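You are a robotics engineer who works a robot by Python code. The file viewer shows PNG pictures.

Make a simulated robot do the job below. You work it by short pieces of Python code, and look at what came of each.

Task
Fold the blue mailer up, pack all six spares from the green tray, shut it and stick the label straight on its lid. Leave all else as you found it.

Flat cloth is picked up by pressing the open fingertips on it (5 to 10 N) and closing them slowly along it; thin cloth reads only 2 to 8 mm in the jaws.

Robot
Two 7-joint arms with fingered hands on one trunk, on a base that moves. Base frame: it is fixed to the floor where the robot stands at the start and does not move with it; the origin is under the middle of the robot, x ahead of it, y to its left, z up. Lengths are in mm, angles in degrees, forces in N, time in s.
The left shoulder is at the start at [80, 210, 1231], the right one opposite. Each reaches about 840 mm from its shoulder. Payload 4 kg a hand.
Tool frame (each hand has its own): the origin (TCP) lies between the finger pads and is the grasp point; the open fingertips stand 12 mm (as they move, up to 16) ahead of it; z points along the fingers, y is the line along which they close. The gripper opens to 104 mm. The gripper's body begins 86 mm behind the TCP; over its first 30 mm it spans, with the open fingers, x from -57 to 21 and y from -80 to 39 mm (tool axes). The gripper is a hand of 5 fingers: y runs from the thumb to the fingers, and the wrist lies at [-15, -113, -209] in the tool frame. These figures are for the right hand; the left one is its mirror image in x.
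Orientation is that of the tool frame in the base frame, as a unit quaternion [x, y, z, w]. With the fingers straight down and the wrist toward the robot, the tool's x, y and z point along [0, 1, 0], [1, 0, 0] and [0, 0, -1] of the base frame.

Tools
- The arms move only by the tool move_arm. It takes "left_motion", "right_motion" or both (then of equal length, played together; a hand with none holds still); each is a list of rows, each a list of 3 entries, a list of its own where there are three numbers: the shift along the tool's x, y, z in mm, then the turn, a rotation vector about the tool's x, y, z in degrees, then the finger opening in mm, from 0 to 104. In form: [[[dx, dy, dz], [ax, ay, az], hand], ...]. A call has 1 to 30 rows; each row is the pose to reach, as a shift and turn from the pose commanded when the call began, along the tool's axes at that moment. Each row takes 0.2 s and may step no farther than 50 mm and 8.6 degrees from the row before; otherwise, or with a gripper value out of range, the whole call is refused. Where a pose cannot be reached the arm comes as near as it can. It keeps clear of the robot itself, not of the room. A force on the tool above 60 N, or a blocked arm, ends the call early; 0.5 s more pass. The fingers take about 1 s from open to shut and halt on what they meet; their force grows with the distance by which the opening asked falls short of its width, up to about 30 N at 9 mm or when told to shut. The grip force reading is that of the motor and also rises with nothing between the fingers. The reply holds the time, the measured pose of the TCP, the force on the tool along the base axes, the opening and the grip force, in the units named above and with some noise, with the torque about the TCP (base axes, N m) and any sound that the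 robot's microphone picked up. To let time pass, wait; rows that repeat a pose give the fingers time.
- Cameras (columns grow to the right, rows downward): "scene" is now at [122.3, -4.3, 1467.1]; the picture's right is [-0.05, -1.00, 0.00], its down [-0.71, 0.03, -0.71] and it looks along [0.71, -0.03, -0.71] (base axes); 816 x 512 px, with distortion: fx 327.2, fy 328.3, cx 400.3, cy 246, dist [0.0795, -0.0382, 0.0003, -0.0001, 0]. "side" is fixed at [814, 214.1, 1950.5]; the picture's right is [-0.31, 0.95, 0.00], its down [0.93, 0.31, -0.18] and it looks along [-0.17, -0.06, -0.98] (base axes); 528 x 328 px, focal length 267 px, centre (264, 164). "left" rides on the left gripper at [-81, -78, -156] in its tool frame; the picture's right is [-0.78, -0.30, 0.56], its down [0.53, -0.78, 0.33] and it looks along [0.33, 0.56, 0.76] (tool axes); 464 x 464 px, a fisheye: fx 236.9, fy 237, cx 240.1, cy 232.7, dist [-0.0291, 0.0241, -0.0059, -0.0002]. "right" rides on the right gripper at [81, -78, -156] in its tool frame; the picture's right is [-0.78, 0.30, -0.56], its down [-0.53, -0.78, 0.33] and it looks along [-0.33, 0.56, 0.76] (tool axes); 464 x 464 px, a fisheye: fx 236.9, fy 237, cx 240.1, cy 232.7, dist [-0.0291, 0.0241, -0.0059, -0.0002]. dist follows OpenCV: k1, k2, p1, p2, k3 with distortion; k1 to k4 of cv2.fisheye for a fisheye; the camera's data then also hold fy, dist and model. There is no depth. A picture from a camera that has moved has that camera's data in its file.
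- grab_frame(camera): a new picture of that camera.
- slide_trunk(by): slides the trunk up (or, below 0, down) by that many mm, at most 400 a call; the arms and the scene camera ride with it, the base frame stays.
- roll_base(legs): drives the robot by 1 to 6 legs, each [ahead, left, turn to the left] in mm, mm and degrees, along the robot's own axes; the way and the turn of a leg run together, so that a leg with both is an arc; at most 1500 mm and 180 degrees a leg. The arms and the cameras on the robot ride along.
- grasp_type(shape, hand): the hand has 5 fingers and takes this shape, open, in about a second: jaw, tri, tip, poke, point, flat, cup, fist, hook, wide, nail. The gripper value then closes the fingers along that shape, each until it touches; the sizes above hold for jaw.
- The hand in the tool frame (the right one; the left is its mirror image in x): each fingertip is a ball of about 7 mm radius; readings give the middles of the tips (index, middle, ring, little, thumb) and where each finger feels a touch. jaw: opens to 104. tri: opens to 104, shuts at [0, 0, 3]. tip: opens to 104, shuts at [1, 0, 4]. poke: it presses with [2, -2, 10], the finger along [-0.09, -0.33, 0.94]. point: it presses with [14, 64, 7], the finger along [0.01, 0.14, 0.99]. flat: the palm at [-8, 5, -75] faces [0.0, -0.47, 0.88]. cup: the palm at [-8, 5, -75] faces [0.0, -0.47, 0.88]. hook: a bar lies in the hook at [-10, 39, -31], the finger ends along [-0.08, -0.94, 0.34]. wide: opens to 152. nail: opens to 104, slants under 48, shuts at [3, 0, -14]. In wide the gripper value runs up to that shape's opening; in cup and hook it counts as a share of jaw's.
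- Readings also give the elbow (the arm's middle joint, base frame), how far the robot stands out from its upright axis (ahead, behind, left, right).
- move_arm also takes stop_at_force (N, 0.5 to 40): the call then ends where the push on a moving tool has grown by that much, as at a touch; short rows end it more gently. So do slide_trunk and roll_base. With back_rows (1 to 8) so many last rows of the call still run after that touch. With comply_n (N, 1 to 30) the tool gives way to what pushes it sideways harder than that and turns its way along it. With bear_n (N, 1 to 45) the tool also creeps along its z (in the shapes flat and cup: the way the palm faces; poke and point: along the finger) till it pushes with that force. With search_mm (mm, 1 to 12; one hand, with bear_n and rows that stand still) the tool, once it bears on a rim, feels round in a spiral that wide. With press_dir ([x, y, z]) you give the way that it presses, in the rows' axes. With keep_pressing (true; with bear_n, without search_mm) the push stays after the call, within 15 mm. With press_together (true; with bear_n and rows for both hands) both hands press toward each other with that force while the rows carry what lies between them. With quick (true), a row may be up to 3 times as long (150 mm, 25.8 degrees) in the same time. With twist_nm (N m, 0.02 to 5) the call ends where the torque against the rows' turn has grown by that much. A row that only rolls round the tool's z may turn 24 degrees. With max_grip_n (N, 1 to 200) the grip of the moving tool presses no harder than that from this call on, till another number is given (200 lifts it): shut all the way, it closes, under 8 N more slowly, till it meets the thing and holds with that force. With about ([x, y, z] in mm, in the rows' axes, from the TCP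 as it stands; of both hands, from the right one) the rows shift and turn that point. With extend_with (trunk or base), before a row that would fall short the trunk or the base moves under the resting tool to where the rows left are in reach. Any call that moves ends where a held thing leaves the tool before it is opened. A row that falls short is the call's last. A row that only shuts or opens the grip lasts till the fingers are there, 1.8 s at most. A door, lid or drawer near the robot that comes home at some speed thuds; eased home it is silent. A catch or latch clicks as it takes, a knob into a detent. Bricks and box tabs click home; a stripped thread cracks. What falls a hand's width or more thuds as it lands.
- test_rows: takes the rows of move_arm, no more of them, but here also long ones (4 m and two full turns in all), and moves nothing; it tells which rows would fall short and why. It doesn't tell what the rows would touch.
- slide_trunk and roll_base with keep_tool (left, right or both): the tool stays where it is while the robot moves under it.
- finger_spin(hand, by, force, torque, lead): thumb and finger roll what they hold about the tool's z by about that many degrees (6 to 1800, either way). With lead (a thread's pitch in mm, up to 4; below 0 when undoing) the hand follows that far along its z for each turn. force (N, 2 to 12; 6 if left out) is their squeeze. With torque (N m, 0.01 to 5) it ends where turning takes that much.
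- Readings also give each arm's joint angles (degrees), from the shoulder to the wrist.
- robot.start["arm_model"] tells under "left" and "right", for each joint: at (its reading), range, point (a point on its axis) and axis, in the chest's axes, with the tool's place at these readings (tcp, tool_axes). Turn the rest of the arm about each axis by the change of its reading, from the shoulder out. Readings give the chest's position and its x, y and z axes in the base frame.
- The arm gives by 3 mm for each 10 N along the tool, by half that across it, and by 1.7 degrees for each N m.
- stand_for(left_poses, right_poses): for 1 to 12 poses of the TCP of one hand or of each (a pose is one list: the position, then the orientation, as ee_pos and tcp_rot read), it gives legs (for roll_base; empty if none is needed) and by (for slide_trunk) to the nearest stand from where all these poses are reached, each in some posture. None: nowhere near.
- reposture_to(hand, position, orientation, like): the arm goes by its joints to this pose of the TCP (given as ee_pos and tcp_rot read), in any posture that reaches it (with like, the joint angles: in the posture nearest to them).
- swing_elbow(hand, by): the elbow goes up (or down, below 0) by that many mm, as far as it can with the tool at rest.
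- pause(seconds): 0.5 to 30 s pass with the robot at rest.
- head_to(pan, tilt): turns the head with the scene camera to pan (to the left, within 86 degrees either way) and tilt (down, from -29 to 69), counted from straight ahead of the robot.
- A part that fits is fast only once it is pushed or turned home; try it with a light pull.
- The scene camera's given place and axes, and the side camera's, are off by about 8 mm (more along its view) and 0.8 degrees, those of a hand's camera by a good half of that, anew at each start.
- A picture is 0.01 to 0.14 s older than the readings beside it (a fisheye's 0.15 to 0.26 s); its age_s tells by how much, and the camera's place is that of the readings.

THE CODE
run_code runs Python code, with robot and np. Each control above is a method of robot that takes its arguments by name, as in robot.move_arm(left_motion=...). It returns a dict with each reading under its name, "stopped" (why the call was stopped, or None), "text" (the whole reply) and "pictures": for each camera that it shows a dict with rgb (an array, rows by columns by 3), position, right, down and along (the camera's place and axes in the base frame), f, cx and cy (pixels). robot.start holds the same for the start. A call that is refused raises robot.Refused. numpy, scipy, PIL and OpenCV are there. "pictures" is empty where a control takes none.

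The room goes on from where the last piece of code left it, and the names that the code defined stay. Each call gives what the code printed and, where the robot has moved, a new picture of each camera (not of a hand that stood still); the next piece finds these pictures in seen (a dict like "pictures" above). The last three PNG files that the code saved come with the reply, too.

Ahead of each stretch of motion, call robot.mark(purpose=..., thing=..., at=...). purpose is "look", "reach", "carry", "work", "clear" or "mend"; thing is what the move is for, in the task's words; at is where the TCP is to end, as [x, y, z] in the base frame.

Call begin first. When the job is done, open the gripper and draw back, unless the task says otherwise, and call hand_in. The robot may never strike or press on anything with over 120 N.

Request:
begin()

```text
The code runs in /workdir/runs/start0.
time_s: 0.0
left_ee_pos: [464.8, 187.0, 1034.1]
left_tcp_rot: [0.707, 0.707, -0.001, -0.001]
left_force: [-0.2, 0.3, 0.6]
left_moment: [-0.05, -0.01, 0.01]
left_finger_gap: 103.8
left_grip_force: 0.1
left_shape: jaw
left_fingertips: [[-5.7, 58.5, 2.8], [10.1, 58.9, 4.2], [27.1, 60.0, 0.1], [43.1, 56.6, -19.5], [-0.5, -59.2, 2.4]]
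left_joint angles: [-8.2, 33.5, 7.4, 119.4, -4.9, -115.4, -3.0]
left_elbow: [227.2, 185.8, 968.9]
right_ee_pos: [495.6, -218.6, 1000.4]
right_tcp_rot: [0.707, 0.708, -0.001, -0.001]
right_force: [0.8, 0.2, 0.0]
right_moment: [-0.01, 0.01, -0.01]
right_finger_gap: 103.5
right_grip_force: 0.0
right_shape: jaw
right_fingertips: [[5.9, 57.2, 2.5], [-11.0, 58.5, 4.2], [-27.9, 59.1, -0.2], [-42.4, 57.5, -18.9], [0.4, -59.0, 1.9]]
right_joint angles: [7.2, 29.9, -3.1, 112.5, 4.1, -105.3, -1.6]
right_elbow: [211.4, -229.1, 963.6]
trunk travel left (down, up): [-606.0, 234.0]
robot x, y, heading: [-0.7, -1.0, -0.1]
stands out: [571.0, 270.0, 283.0, 282.0]
chest position: [2.4, 0.3, 1230.0]
chest axes: [[1.0, 0.0, -0.0024], [0.0, 1.0, 0.0001], [0.0024, -0.0001, 1.0]]
head pan, tilt: [-2.6, 44.9]
at 0 s; pictures: scene, right, left, side
```

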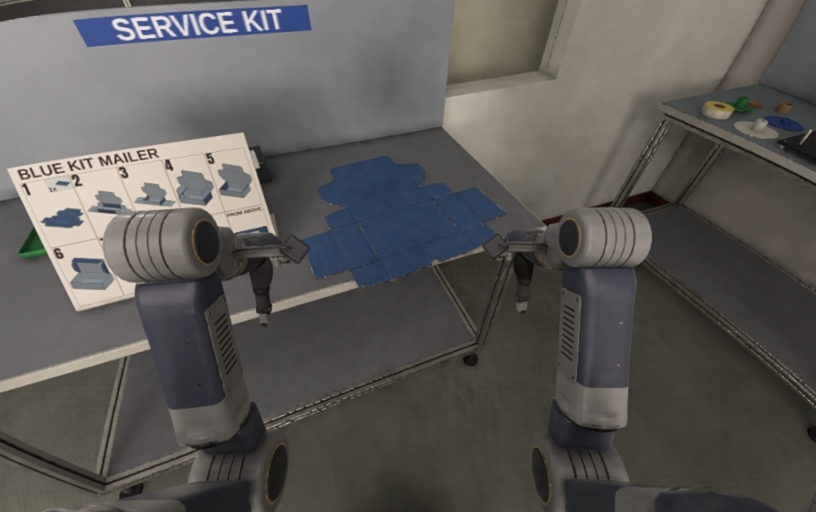

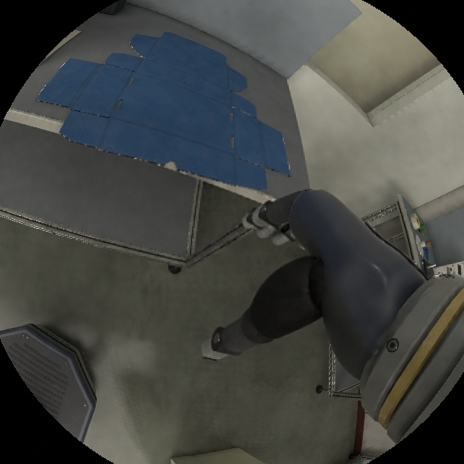

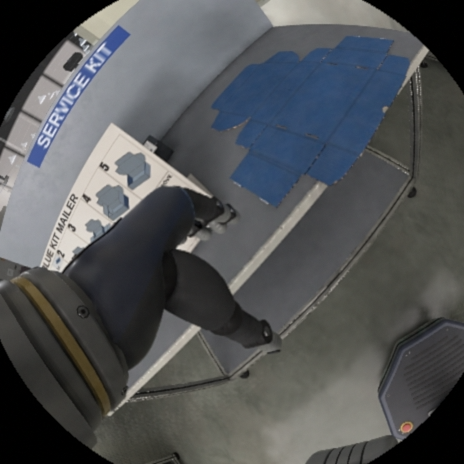

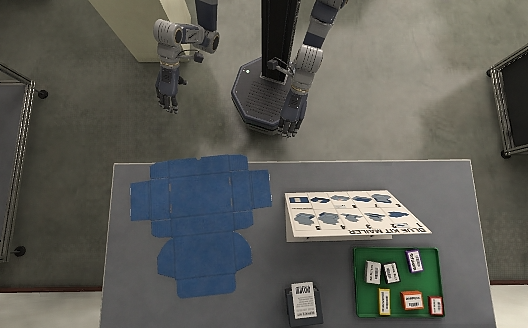

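```python
import numpy as np, cv2, json
from PIL import Image
print(robot.start.keys())
print(robot.start['text'] if 'text' in robot.start else '')
for k,p in robot.start['pictures'].items():
    print(k,{a:(b if a!='rgb' else b.shape) for a,b in p.items()})
print(robot.start['arm_model'])
def save(img,name,scale=1,box=None):
    if box is not None:
        x0,y0,x1,y1=box
        img=img[y0:y1,x0:x1]
    im=Image.fromarray(img)
    if scale!=1: im=im.resize((int(im.width*scale),int(im.height*scale)),Image.LANCZOS)
    im.save(name)
P=robot.start['pictures']
save(P['scene']['rgb'],'a.png',4,(0,120,300,320))
save(P['side']['rgb'],'b.png',4,(90,140,500,328))
save(P['scene']['rgb'],'c.png',4,(270,130,550,310))
```

```text
dict_keys(['stopped', 'text', 'time_s', 'left_ee_pos', 'left_tcp_rot', 'left_force', 'left_moment', 'left_finger_gap', 'left_grip_force', 'left_shape', 'left_fingertips', 'left_joint angles', 'left_elbow', 'right_ee_pos', 'right_tcp_rot', 'right_force', 'right_moment', 'right_finger_gap', 'right_grip_force', 'right_shape', 'right_fingertips', 'right_joint angles', 'right_elbow', 'trunk travel left (down, up)', 'robot x, y, heading', 'stands out', 'chest position', 'chest axes', 'head pan, tilt', 'pictures', 'arm_model'])
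time_s: 0.0
left_ee_pos: [464.8, 187.0, 1034.1]
left_tcp_rot: [0.707, 0.707, -0.001, -0.001]
left_force: [-0.2, 0.3, 0.6]
left_moment: [-0.05, -0.01, 0.01]
left_finger_gap: 103.8
left_grip_force: 0.1
left_shape: jaw
left_fingertips: [[-5.7, 58.5, 2.8], [10.1, 58.9, 4.2], [27.1, 60.0, 0.1], [43.1, 56.6, -19.5], [-0.5, -59.2, 2.4]]
left_joint angles: [-8.2, 33.5, 7.4, 119.4, -4.9, -115.4, -3.0]
left_elbow: [227.2, 185.8, 968.9]
right_ee_pos: [495.6, -218.6, 1000.4]
right_tcp_rot: [0.707, 0.708, -0.001, -0.001]
right_force: [0.8, 0.2, 0.0]
right_moment: [-0.01, 0.01, -0.01]
right_finger_gap: 103.5
right_grip_force: 0.0
right_shape: jaw
right_fingertips: [[5.9, 57.2, 2.5], [-11.0, 58.5, 4.2], [-27.9, 59.1, -0.2], [-42.4, 57.5, -18.9], [0.4, -59.0, 1.9]]
right_joint angles: [7.2, 29.9, -3.1, 112.5, 4.1, -105.3, -1.6]
right_elbow: [211.4, -229.1, 963.6]
trunk travel left (down, up): [-606.0, 234.0]
robot x, y, heading: [-0.7, -1.0, -0.1]
stands out: [571.0, 270.0, 283.0, 282.0]
chest position: [2.4, 0.3, 1230.0]
chest axes: [[1.0, 0.0, -0.0024], [0.0, 1.0, 0.0001], [0.0024, -0.0001, 1.0]]
head pan, tilt: [-2.6, 44.9]
scene {'position': array([ 122.3,   -4.3, 1467.1]), 'right': array([-0.0457, -0.999 ,  0.    ]), 'down': array([-0.7063,  0.0323, -0.7072]), 'along': array([ 0.7064, -0.0323, -0.707 ]), 'f': 327.2, 'cx': 400.3, 'cy': 246.0, 'fy': 328.3, 'dist': array([ 0.0795, -0.0382,  0.0003, -0.0001,  0.    ]), 'model': 'radial', 'age_s': 0.043, 'rgb': (512, 816, 3)}
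right {'position': array([ 415.2, -138.4, 1156.5]), 'right': array([ 0.295 , -0.7766,  0.5565]), 'down': array([-0.7781, -0.5334, -0.3319]), 'along': array([ 0.5546, -0.3351, -0.7616]), 'f': 236.9, 'cx': 240.1, 'cy': 232.7, 'fy': 237.0, 'dist': array([-0.0291,  0.0241, -0.0059, -0.0002]), 'model': 'fisheye', 'age_s': 0.185, 'rgb': (464, 464, 3)}
left {'position': array([ 386.4,  105.5, 1190. ]), 'right': array([-0.2963, -0.7763, -0.5563]), 'down': array([-0.777 ,  0.5347, -0.3322]), 'along': array([ 0.5554,  0.3338, -0.7617]), 'f': 236.9, 'cx': 240.1, 'cy': 232.7, 'fy': 237.0, 'dist': array([-0.0291,  0.0241, -0.0059, -0.0002]), 'model': 'fisheye', 'age_s': 0.181, 'rgb': (464, 464, 3)}
side {'position': array([ 814. ,  214.1, 1950.5]), 'right': array([-0.3127,  0.9498,  0.    ]), 'down': array([ 0.9339,  0.3075, -0.1825]), 'along': array([-0.1733, -0.0571, -0.9832]), 'f': 266.9, 'cx': 264.0, 'cy': 164.0, 'age_s': 0.049, 'rgb': (328, 528, 3)}
{'left': {'at': [-8.18, 33.51, 7.45, 119.35, -4.93, -115.38, -3.03], 'range': [[-107.0, 107.0], [-66.0, 124.0], [-147.0, 147.0], [2.0, 147.0], [-164.0, 164.0], [-115.0, 115.0], [-172.0, 172.0]], 'point': [[76.9, 210.2, 70.3], [77.0, 210.2, 0.3], [126.4, 203.1, -74.7], [224.9, 186.4, -260.5], [251.2, 192.2, -166.2], [344.9, 202.0, 14.7], [387.2, 202.0, -41.0]], 'axis': [[-0.0024, 0.0001, 1.0], [-0.1424, -0.9898, -0.0002], [-0.5485, 0.0787, 0.8325], [-0.0343, -0.9968, 0.0716], [-0.4594, -0.0479, -0.8869], [0.042, -0.9986, 0.0322], [-0.6047, 0.0002, 0.7964]], 'slides': [False, False, False, False, False, False, False], 'tcp': [459.1, 186.9, -194.1], 'tool_axes': [[0.0, 1.0, -0.0003], [1.0, 0.0, 0.0036], [0.0036, -0.0003, -1.0]]}, 'right': {'at': [7.19, 29.89, -3.07, 112.49, 4.11, -105.26, -1.59], 'range': [[-107.0, 107.0], [-66.0, 124.0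], [-147.0, 147.0], [2.0, 147.0], [-164.0, 164.0], [-115.0, 115.0], [-172.0, 172.0]], 'point': [[76.9, -209.8, 70.3], [77.0, -209.8, 0.3], [121.7, -215.4, -77.6], [208.7, -227.5, -269.4], [251.3, -228.5, -181.1], [375.5, -234.0, -19.4], [417.8, -234.0, -75.1]], 'axis': [[0.0024, -0.0001, -1.0], [-0.1252, -0.9921, -0.0002], [0.4965, -0.0625, -0.8658], [-0.079, -0.9965, 0.0267], [0.6087, -0.027, 0.7929], [-0.0222, -0.9996, -0.017], [0.6049, 0.0001, -0.7963]], 'slides': [False, False, False, False, False, False, False], 'tcp': [489.8, -219.0, -228.2], 'tool_axes': [[0.0001, 1.0, 0.0002], [1.0, -0.0001, 0.0039], [0.0039, 0.0002, -1.0]]}}
at 0 s; pictures: a.png, b.png, c.png
```

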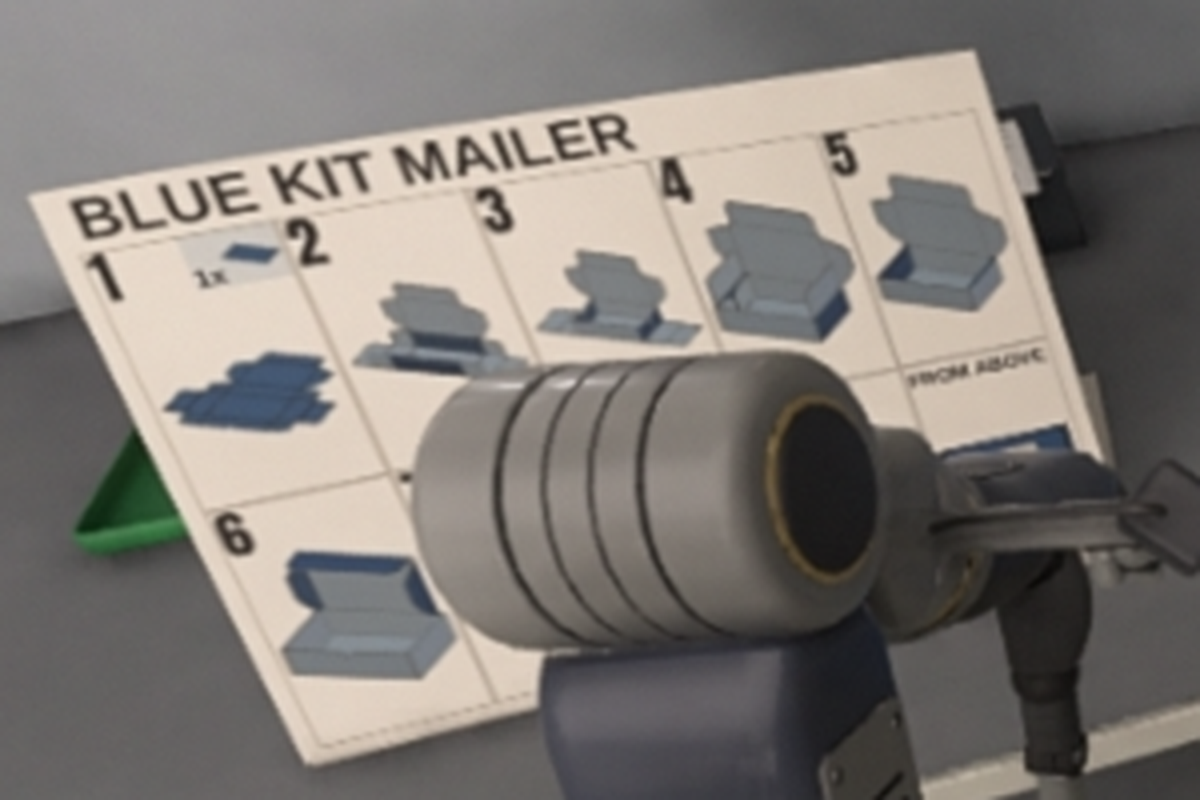

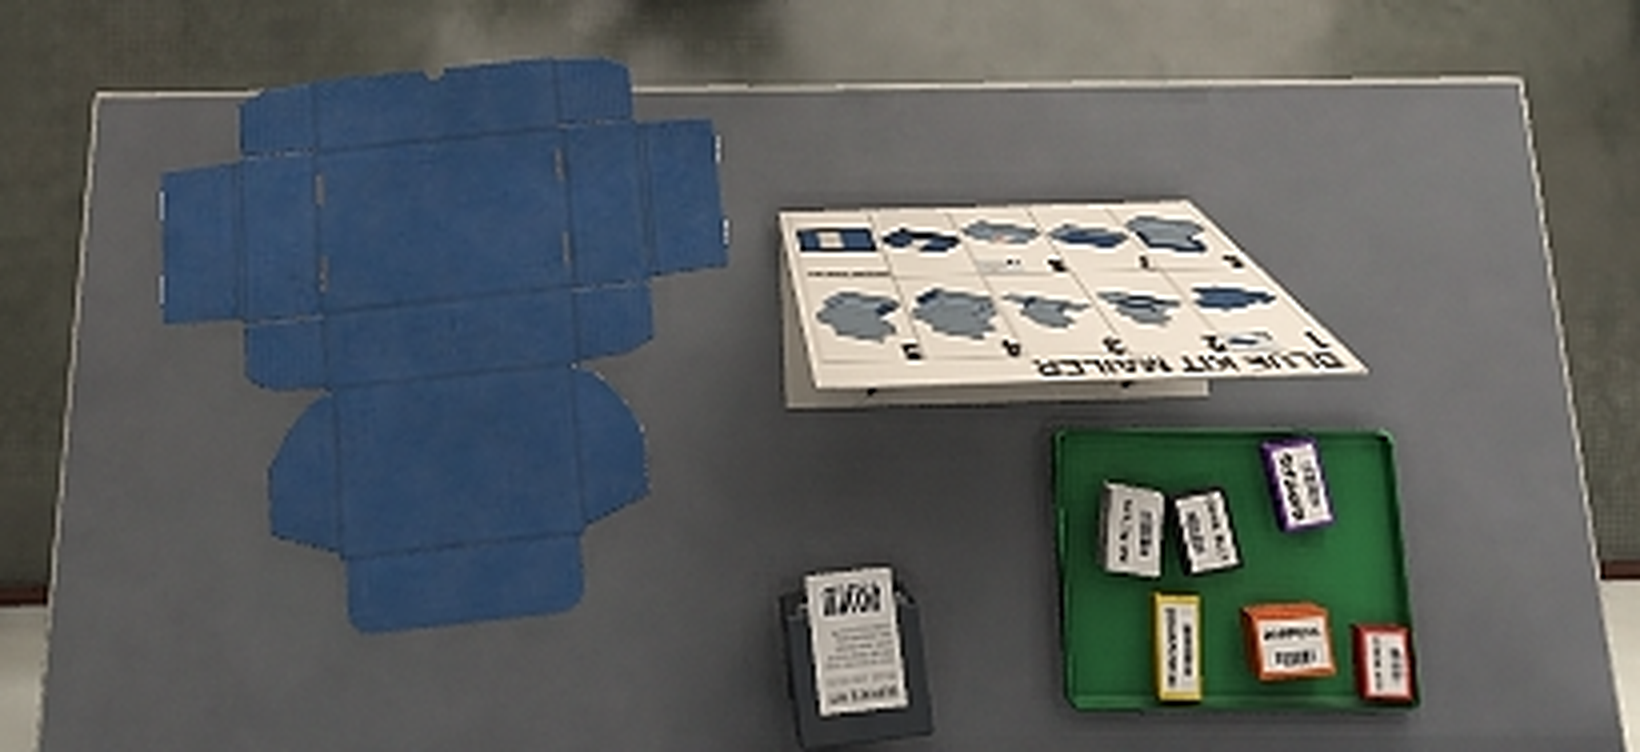

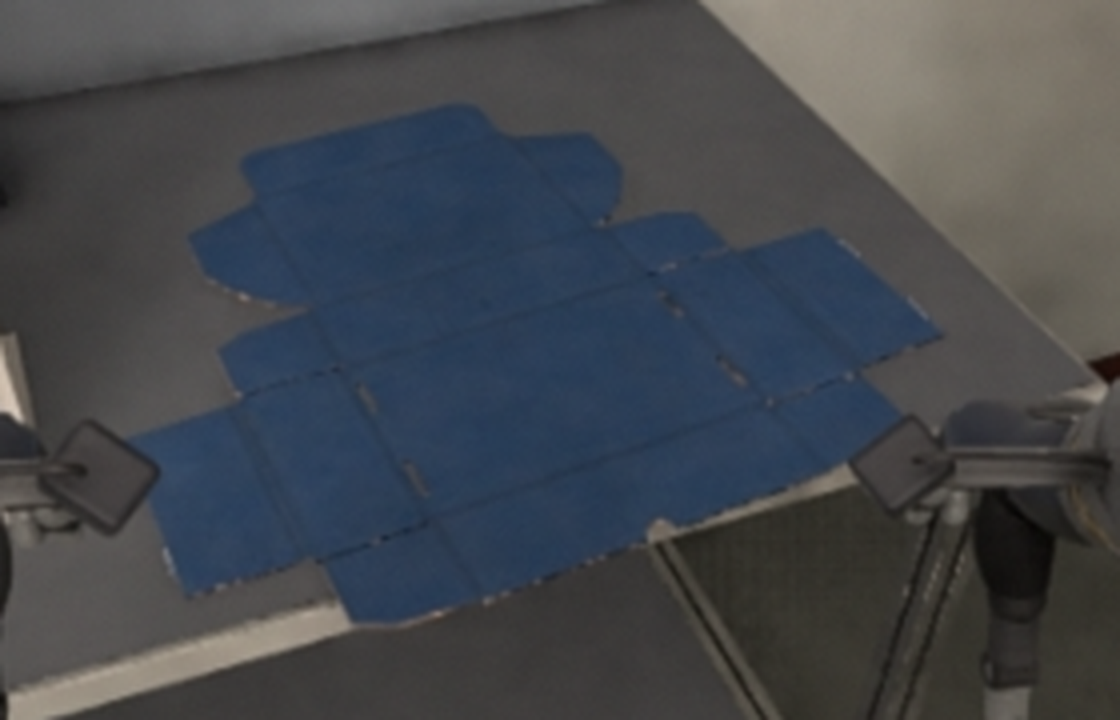

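```python
from scipy.spatial.transform import Rotation as Rot
from scipy.optimize import least_squares
np.set_printoptions(precision=1,suppress=True,linewidth=160)
def camR(c): return np.array([c['right'],c['down'],c['along']],float)
def proj(c,X):
    X=np.atleast_2d(np.array(X,float)); q=(X-c['position'])@camR(c).T
    fx=c['f']; fy=c.get('fy',fx); m=c.get('model')
    if m=='fisheye':
        r=np.hypot(q[:,0],q[:,1]); th=np.arctan2(r,q[:,2]); k=c['dist']
        td=th*(1+k[0]*th**2+k[1]*th**4+k[2]*th**6+k[3]*th**8)
        s=td/np.maximum(r,1e-9); x=q[:,0]*s; y=q[:,1]*s
    else:
        x=q[:,0]/q[:,2]; y=q[:,1]/q[:,2]
        if m=='radial':
            k1,k2,p1,p2,k3=c['dist']; r2=x*x+y*y; d=1+k1*r2+k2*r2**2+k3*r2**3
            x,y=x*d+2*p1*x*y+p2*(r2+2*x*x), y*d+p1*(r2+2*y*y)+2*p2*x*y
    return np.stack([fx*x+c['cx'],fy*y+c['cy']],1)
def ray(c,uv):
    u,v=uv; fx=c['f']; fy=c.get('fy',fx); m=c.get('model')
    x=(u-c['cx'])/fx; y=(v-c['cy'])/fy
    if m=='fisheye':
        td=np.hypot(x,y); th=td; k=c['dist']
        for _ in range(30): th=td/(1+k[0]*th**2+k[1]*th**4+k[2]*th**6+k[3]*th**8)
        d=np.array([x/max(td,1e-9)*np.sin(th),y/max(td,1e-9)*np.sin(th),np.cos(th)])
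    else:
        if m=='radial':
            k1,k2,p1,p2,k3=c['dist']; x0,y0=x,y
            for _ in range(40):
                r2=x*x+y*y; dd=1+k1*r2+k2*r2**2+k3*r2**3
                x=(x0-2*p1*x*y-p2*(r2+2*x*x))/dd; y=(y0-p1*(r2+2*y*y)-2*p2*x*y)/dd
        d=np.array([x,y,1.]); d/=np.linalg.norm(d)
    return d@camR(c)
def onz(c,uv,z):
    d=ray(c,uv); t=(z-c['position'][2])/d[2]; return c['position']+t*d
def tri(obs):
    A=np.zeros((3,3)); b=np.zeros(3)
    for c,uv in obs:
        d=ray(c,uv); M=np.eye(3)-np.outer(d,d); A+=M; b+=M@c['position']
    X=np.linalg.solve(A,b)
    return X,[float(np.linalg.norm(proj(c,X)[0]-uv)) for c,uv in obs]
P0=robot.start['pictures']
def un(px,box,s): return ((px[0]+.5)/s-.5+box[0],(px[1]+.5)/s-.5+box[1])
sb=(90,140); cb=(270,130)
pairs={'baseFL':((560,124),(430,520)),'baseFR':((319,152),(770,403)),'baseBL':((572,290),(340,368)),'baseBR':((325,317),(650,273)),
'lidL':((580,525),(255,203)),'lidR':((343,552),(510,135)),'innerFL':((716,120),(190,597)),'innerFR':((164,173),(945,335)),'innerBR':((166,323),(822,230)),'tableFR':((97,94),(1100,385))}
for k,(a,b) in pairs.items():
    print(k,tri([(P0['side'],un(a,sb,4)),(P0['scene'],un(b,cb,4))]))
save(P0['right']['rgb'],'a.png',4,(20,10,320,220))
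save(P0['left']['rgb'],'b.png',4,(190,20,440,230))
```

```text
baseFL (array([691.2,  26.1, 852.6]), [0.710718274315064, 1.1572764147929957])
baseFR (array([ 797.5, -208.2,  845.1]), [0.27817884667882053, 0.3971376153933434])
baseBL (array([848. ,  92.9, 846.9]), [0.4709700626462219, 0.6590183591220763])
baseBR (array([ 952.6, -140.5,  844.2]), [0.5045392625905567, 0.6368852004940222])
lidL (array([1059.1,  174.7,  847.5]), [0.22203753451750774, 0.2506546990502518])
lidR (array([1155.3,  -38.7,  847.4]), [0.41048704700878813, 0.449232173793731])
innerFL (array([636.9, 174.6, 849.1]), [0.34042212149229345, 0.6182440905672291])
innerFR (array([ 868.3, -352.5,  843. ]), [0.10228796419991382, 0.14082794016384678])
innerBR (array([1008.9, -290.6,  840.7]), [0.11735759412792417, 0.13627301986701454])
tableFR (array([ 813.6, -451.8,  839.1]), [0.920384197984779, 1.3650751391866796])
at 0 s; pictures: a.png, b.png
```

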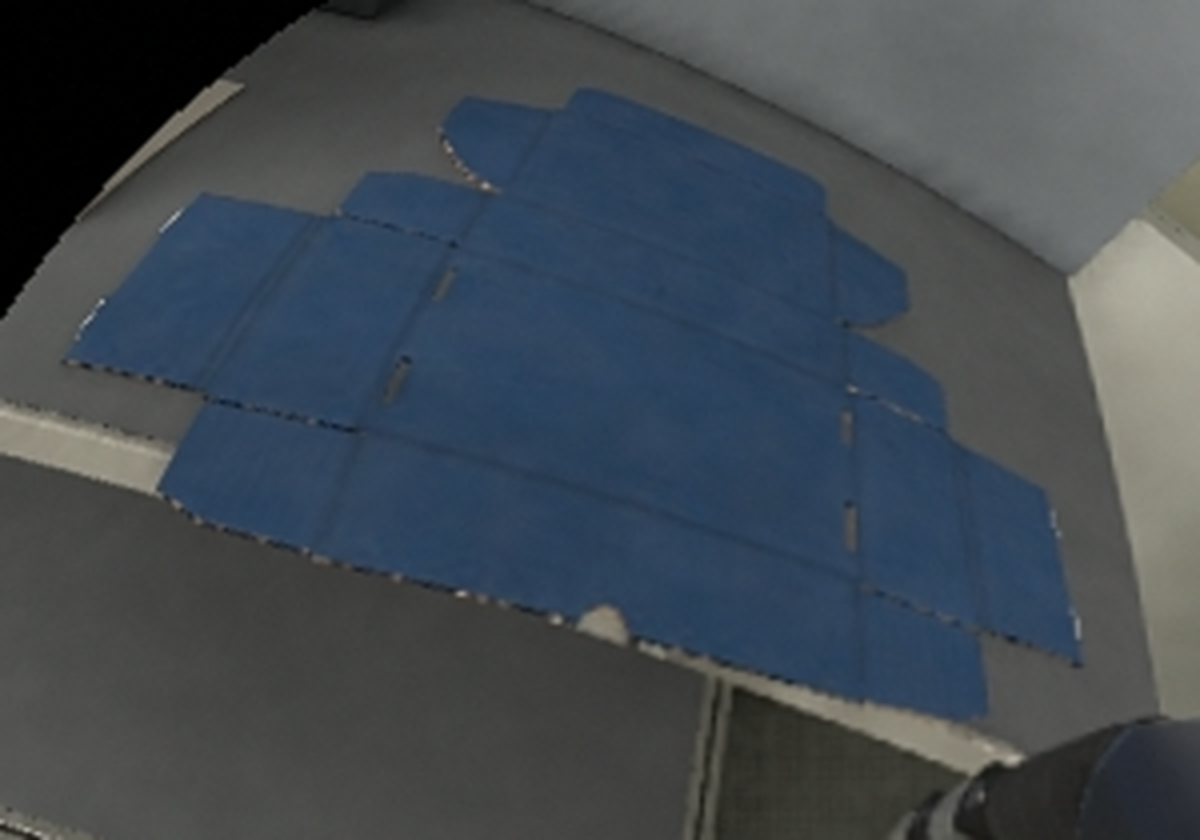

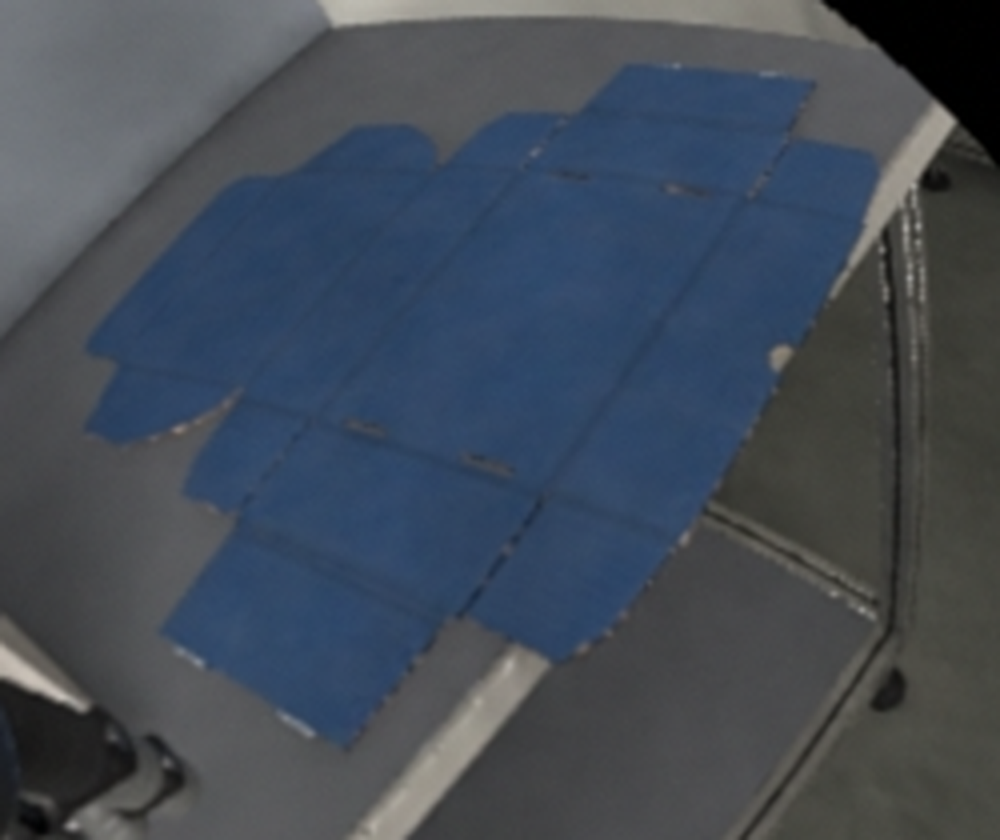

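```python
rb=(20,10); lb=(190,20)
obs={
'baseFL':dict(side=(560,124),scene=(430,520),right=(361,431),left=(543,497)),
'baseFR':dict(side=(319,152),scene=(770,403),right=(861,582),left=(750,196)),
'baseBL':dict(side=(572,290),scene=(340,368),right=(457,245),left=(310,416)),
'baseBR':dict(side=(325,317),scene=(650,273),right=(850,388),left=(520,169)),
'lidL':dict(side=(580,525),scene=(255,203),right=(555,110),left=(120,362)),
'lidR':dict(side=(343,552),scene=(510,135),right=(829,218),left=(282,175)),
'innerFL':dict(side=(714,120),scene=(190,597),right=(63,362),left=(347,749)),
'innerBL':dict(side=(724,265),right=(204,193),left=(160,632)),
'innerFR':dict(side=(164,173),scene=(945,335),right=(1082,665),left=(816,80)),
'innerBR':dict(side=(166,323),scene=(822,230),right=(1045,489),left=(626,64)),
}
bx=dict(side=sb,scene=cb,right=rb,left=lb)
def adj(c,p):
    c=dict(c); R=camR(c); Rn=Rot.from_rotvec(np.radians(p[3:6])).as_matrix()@R
    c['position']=c['position']+p[:3]@R; c['right'],c['down'],c['along']=Rn; return c
cams=['scene','side','right','left']; names=list(obs)
def res(v):
    cs={k:adj(P0[k],v[6*i:6*i+6]) for i,k in enumerate(cams)}; z=v[24]; r=[]
    for j,n in enumerate(names):
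        X=[v[25+2*j],v[26+2*j],z]
        for k,px in obs[n].items(): r+=list((proj(cs[k],X)[0]-un(px,bx[k],4))/0.5)
    for i,k in enumerate(cams):
        s=1 if i<2 else .55
        r+=list(v[6*i:6*i+3]/np.array([4,4,7])/s)+list(v[6*i+3:6*i+6]/.5/s)
    return np.array(r)
v0=np.r_[np.zeros(24),846,np.concatenate([onz(P0['side'],un(obs[n]['side'],sb,4),846)[:2] for n in names])]
s=least_squares(res,v0); v=s.x
print('cost',s.cost,'z',v[24]); print(v[:24].reshape(4,6).round(2).tolist())
pts={n:v[25+2*j:27+2*j] for j,n in enumerate(names)}; print(pts)
CAL={k:v[6*i:6*i+6] for i,k in enumerate(cams)}
ctr=np.mean([pts[k] for k in names[:4]],0)
e=(pts['baseFL']-pts['baseFR']+pts['baseBL']-pts['baseBR']+pts['innerFL']-pts['innerFR']+pts['innerBL']-pts['innerBR']); e/=np.linalg.norm(e)
ex=np.array([e[1],-e[0]]); print(ctr,np.degrees(np.arctan2(ex[1],ex[0])))
for n in names: print(n,np.array([(pts[n]-ctr)@ex,(pts[n]-ctr)@e]))
def ortho(c,o,ex,ey,xr,yr,s=2,grid=50):
    # picture up = ex, picture left = ey
    xs=np.arange(xr[1],xr[0],-1/s); ys=np.arange(yr[1],yr[0],-1/s)
    XX,YY=np.meshgrid(xs,ys,indexing='ij')
    W=np.array(o)+XX[...,None]*np.array(ex)+YY[...,None]*np.array(ey)
    uv=proj(c,W.reshape(-1,3)).reshape(*XX.shape,2).astype(np.float32)
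    im=cv2.remap(c['rgb'],uv[...,0],uv[...,1],cv2.INTER_CUBIC).copy()
    if grid:
        for x in range(int(np.ceil(xr[0]/grid))*grid,int(xr[1])+1,grid):
            for y in range(int(np.ceil(yr[0]/grid))*grid,int(yr[1])+1,grid):
                cv2.drawMarker(im,(int((yr[1]-y)*s),int((xr[1]-x)*s)),(255,255,0),cv2.MARKER_CROSS,6,1)
            cv2.putText(im,str(x),(2,int((xr[1]-x)*s)),0,.45,(255,255,0),1)
        for y in range(int(np.ceil(yr[0]/grid))*grid,int(yr[1])+1,grid):
            cv2.putText(im,str(y),(int((yr[1]-y)*s),12),0,.45,(255,255,0),1)
    return im
ZT=v[24]
o=np.r_[ctr,ZT]; EX=np.r_[ex,0]; EY=np.r_[e,0]
save(ortho(adj(P0['right'],CAL['right']),o,EX,EY,(-200,430),(-330,330)),'a.png')
save(ortho(adj(P0['scene'],CAL['scene']),o,EX,EY,(-200,430),(-330,330)),'b.png')
save(ortho(adj(P0['side'],CAL['side']),o,EX,EY,(-900,600),(-600,1200),s=0.8,grid=100),'c.png')
```

```text
cost 24.55571986470602 z 853.6825985434624
[[0.72, 3.04, 0.44, -0.17, 0.12, 0.56], [1.12, -1.51, 1.51, -0.32, -0.12, 0.06], [2.12, -1.25, 0.59, 0.11, 0.02, -0.51], [-0.28, 1.21, 1.86, 0.26, -0.03, 0.02]]
{'baseFL': array([685.8,  28.8]), 'baseFR': array([ 789.7, -204. ]), 'baseBL': array([838.6,  94.1]), 'baseBR': array([ 941.7, -136.3]), 'lidL': array([1047.8,  175.5]), 'lidR': array([1145.6,  -32.6]), 'innerFL': array([629.4, 171.7]), 'innerBL': array([767.8, 231. ]), 'innerFR': array([ 859.4, -345.1]), 'innerBR': array([ 997., -283.])}
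[814.  -54.4] 24.03568390088287
baseFL [-83.2 128.1]
baseFR [ -83.1 -126.8]
baseBL [ 82.9 125.5]
baseBR [  83.3 -126.9]
lidL [307.2 114.7]
lidR [ 311.7 -115.2]
innerFL [-76.5 281.7]
innerBL [ 74.  279.5]
innerFR [ -76.9 -284. ]
innerBR [  74.1 -283.4]
at 0 s; pictures: a.png, b.png, c.png
```

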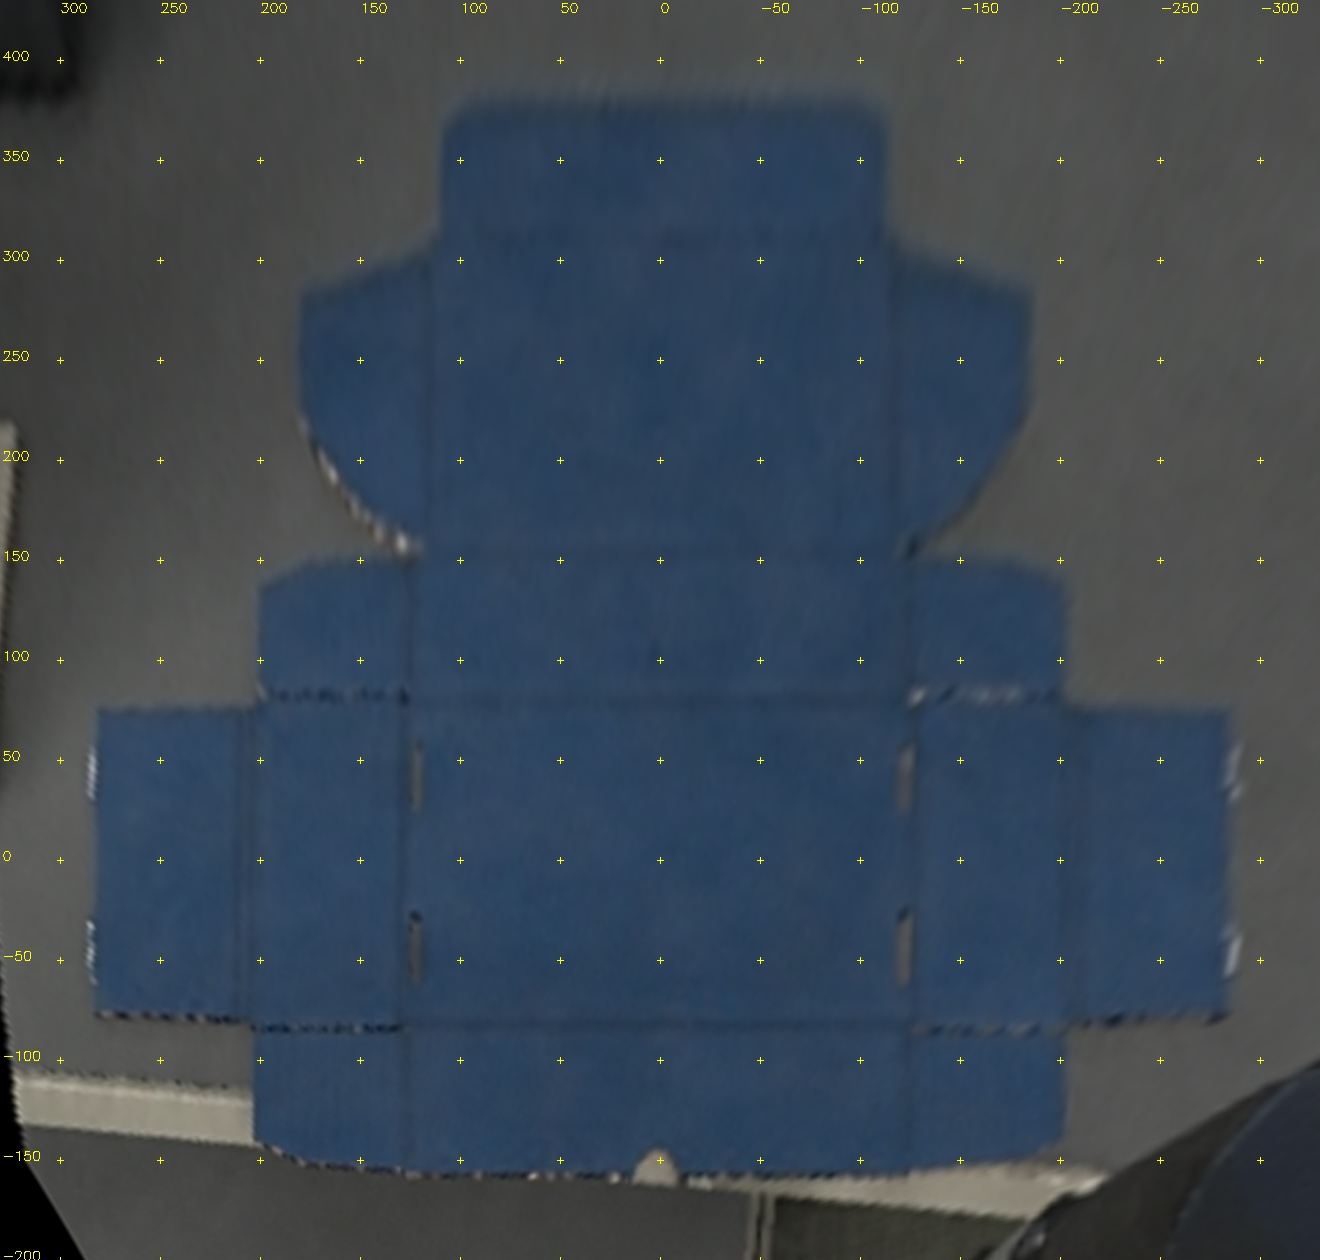

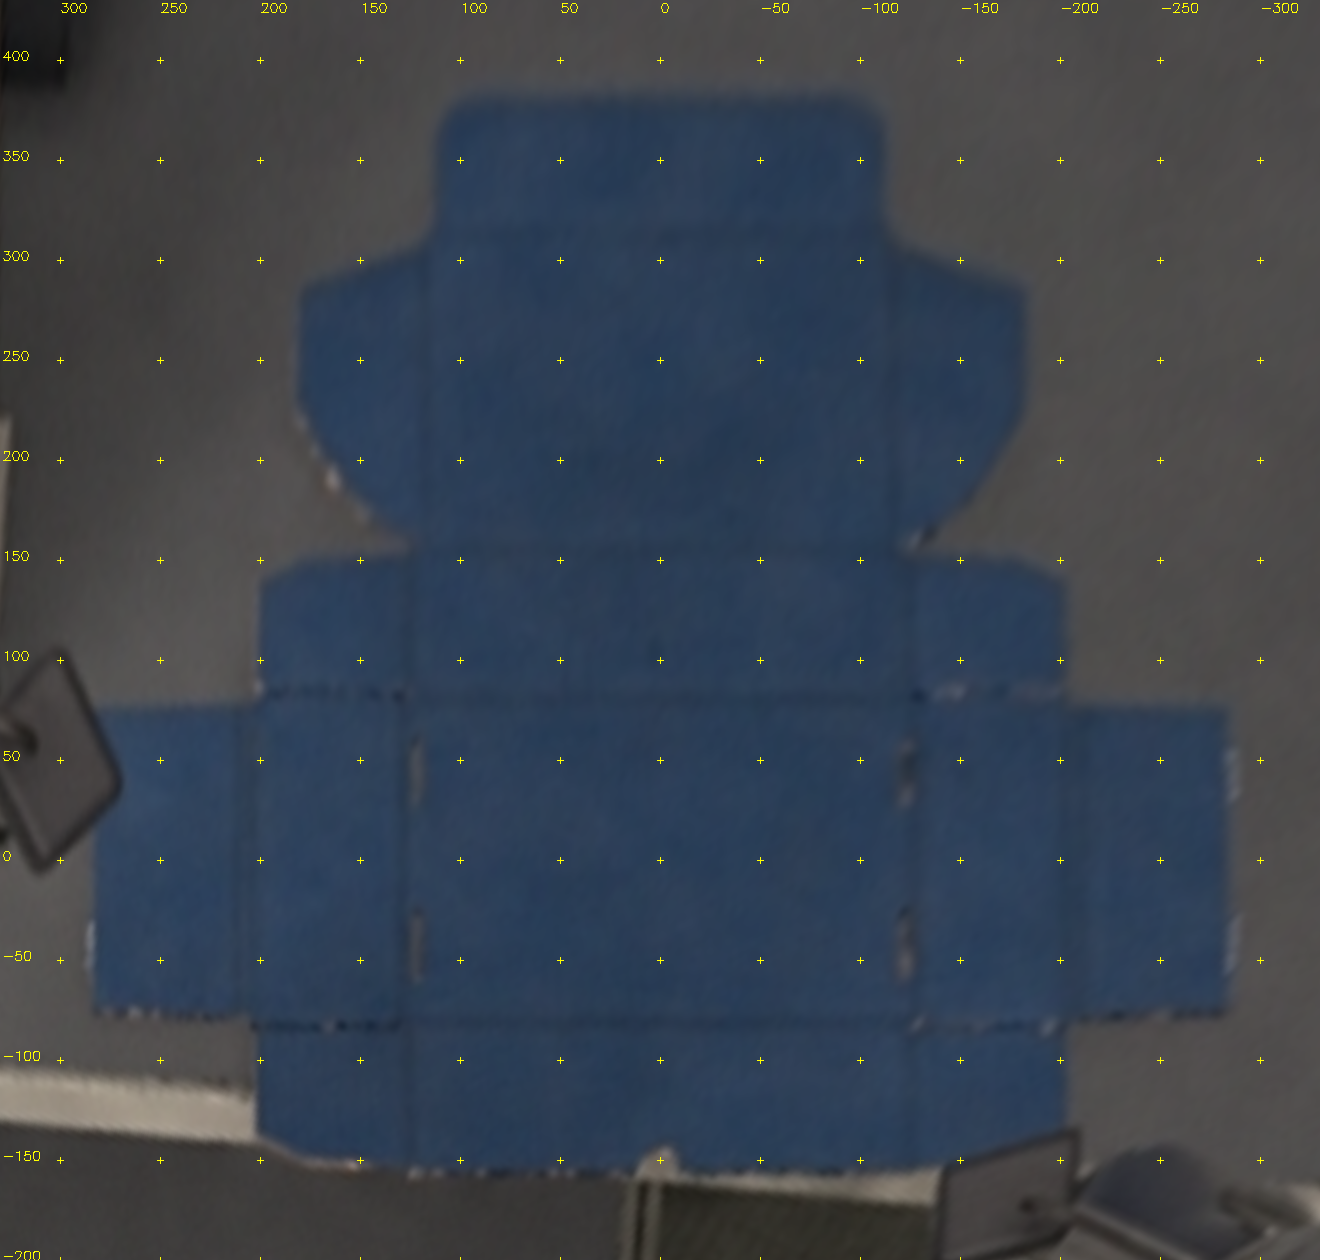

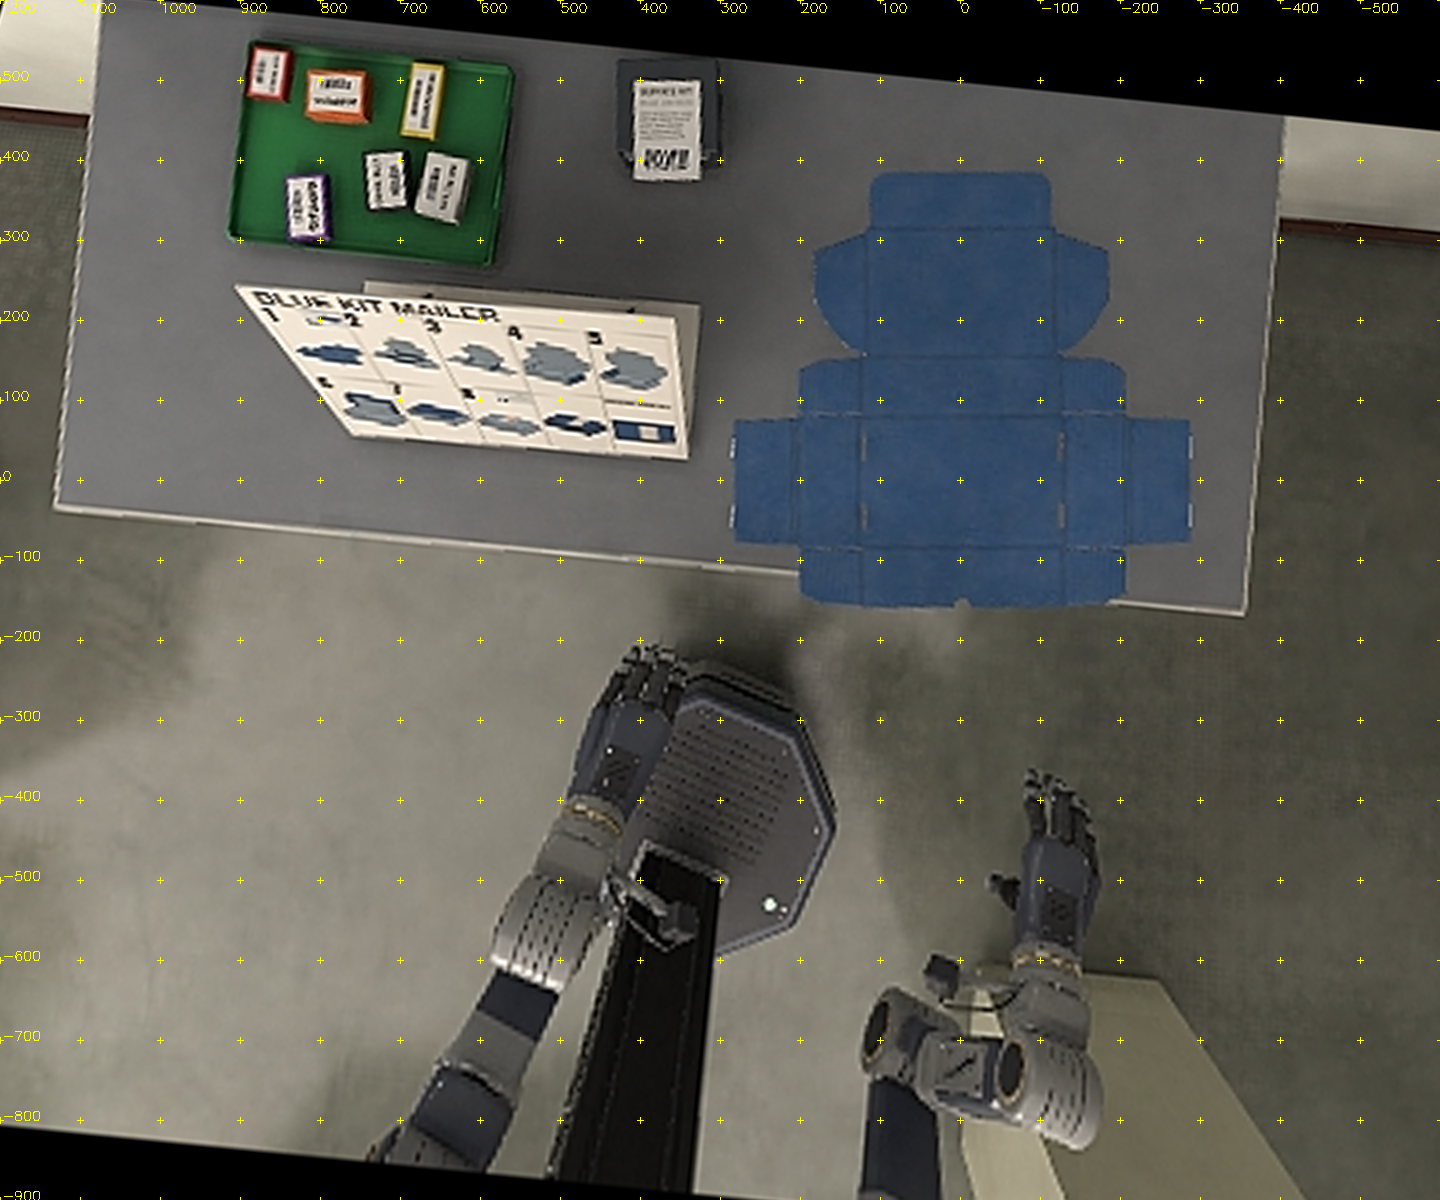

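```python
def avg(cam,n=8):
    fs=[robot.grab_frame(camera=cam) for _ in range(n)]
    fs=[f['pictures'][cam] if 'pictures' in f else f for f in fs]
    c=dict(fs[-1]); c['rgb']=np.mean([f['rgb'].astype(float) for f in fs],0).round().astype(np.uint8); return c
f=robot.grab_frame(camera='side'); print(f.keys(), f.get('time_s'))
S=adj(avg('side'),CAL['side']); C=adj(avg('scene'),CAL['scene'])
def tobox(X): X=np.array(X,float); return np.array([(X-o)@EX,(X-o)@EY,X[2]-o[2]])
ab=(0,120)
for n,(a,b) in {'cardTL':((1368,373),(28,194)),'cardTR':((818,388),(974,50)),'cardBL':((1189,199),(308,766))}.items():
    X,e_=tri([(S,un(a,sb,4)),(C,un(b,ab,4))]); print(n,X,tobox(X),e_)
for n,a in {'tFR':(97,94),'tFL':(1522,80),'cardBR':(779,212),'footR':(787,407),'footL':(1208,394)}.items():
    X=onz(S,un(a,sb,4),ZT-2); print(n,X,tobox(X))
for n,a in {'tBR':(443,127),'tB':(300,152),'tBL':(10,199),'tF':(100,349),'tF2':(330,288),'wheel':(470,365)}.items():
    X=onz(C,a,ZT-2 if n!='wheel' else 0); print(n,X,tobox(X))
TL=tri([(S,un((1368,373),sb,4)),(C,un((28,194),ab,4))])[0]; TR=tri([(S,un((818,388),sb,4)),(C,un((974,50),ab,4))])[0]; BL=tri([(S,un((1189,199),sb,4)),(C,un((308,766),ab,4))])[0]
u1=(TL-BL)/np.linalg.norm(TL-BL); u2=(TL-TR)/np.linalg.norm(TL-TR); print(np.linalg.norm(TL-BL),np.linalg.norm(TL-TR))
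save(ortho(S,TL,u1,u2,(-330,10),(-460,10),s=2.5,grid=0),'a.png')
save(S['rgb'],'b.png',8,(275,240,455,328))
save(avg('left')['rgb'],'c.png',4,(0,20,220,290))
```

```text
dict_keys(['stopped', 'text', 'taken', 'pictures']) None
cardTL [ 703.3  714.8 1114.8] [212.2 747.6 261.2] [0.6500213076543532, 1.3608238604487202]
cardTR [ 844.4  321.1 1114.5] [180.7 330.5 260.8] [0.7078408618920731, 1.0750875338087362]
cardBL [557.2 659.5 859.1] [ 56.2 756.6   5.4] [0.6265102053135412, 1.5995129386480624]
tFR [ 805.3 -446.5  851.7] [-167.6 -354.6   -2. ]
tFL [321.8 968.7 851.7] [ -32.8 1134.8   -2. ]
cardBR [699.1 267.9 851.7] [ 26.4 341.1  -2. ]
footR [880.7 333.3 851.7] [218.9 326.9  -2. ]
footL [737.6 727.5 851.7] [248.7 745.1  -2. ]
tBR [1424.  -233.1  851.7] [ 484.4 -411.7   -2. ]
tB [1234.   317.2  851.7] [535.  168.3  -2. ]
tBL [ 969.1 1109.5  851.7] [615.7 999.8  -2. ]
tF [471.7 564.4 851.7] [-60.5 704.5  -2. ]
tF2 [602.9 138.4 851.7] [-114.2  262.    -2. ]
wheel [ 806.5 -360.6    0. ] [-131.5 -276.6 -853.7]
299.7225593244179 418.2798942491535
at 0 s; pictures: a.png, b.png, c.png
```

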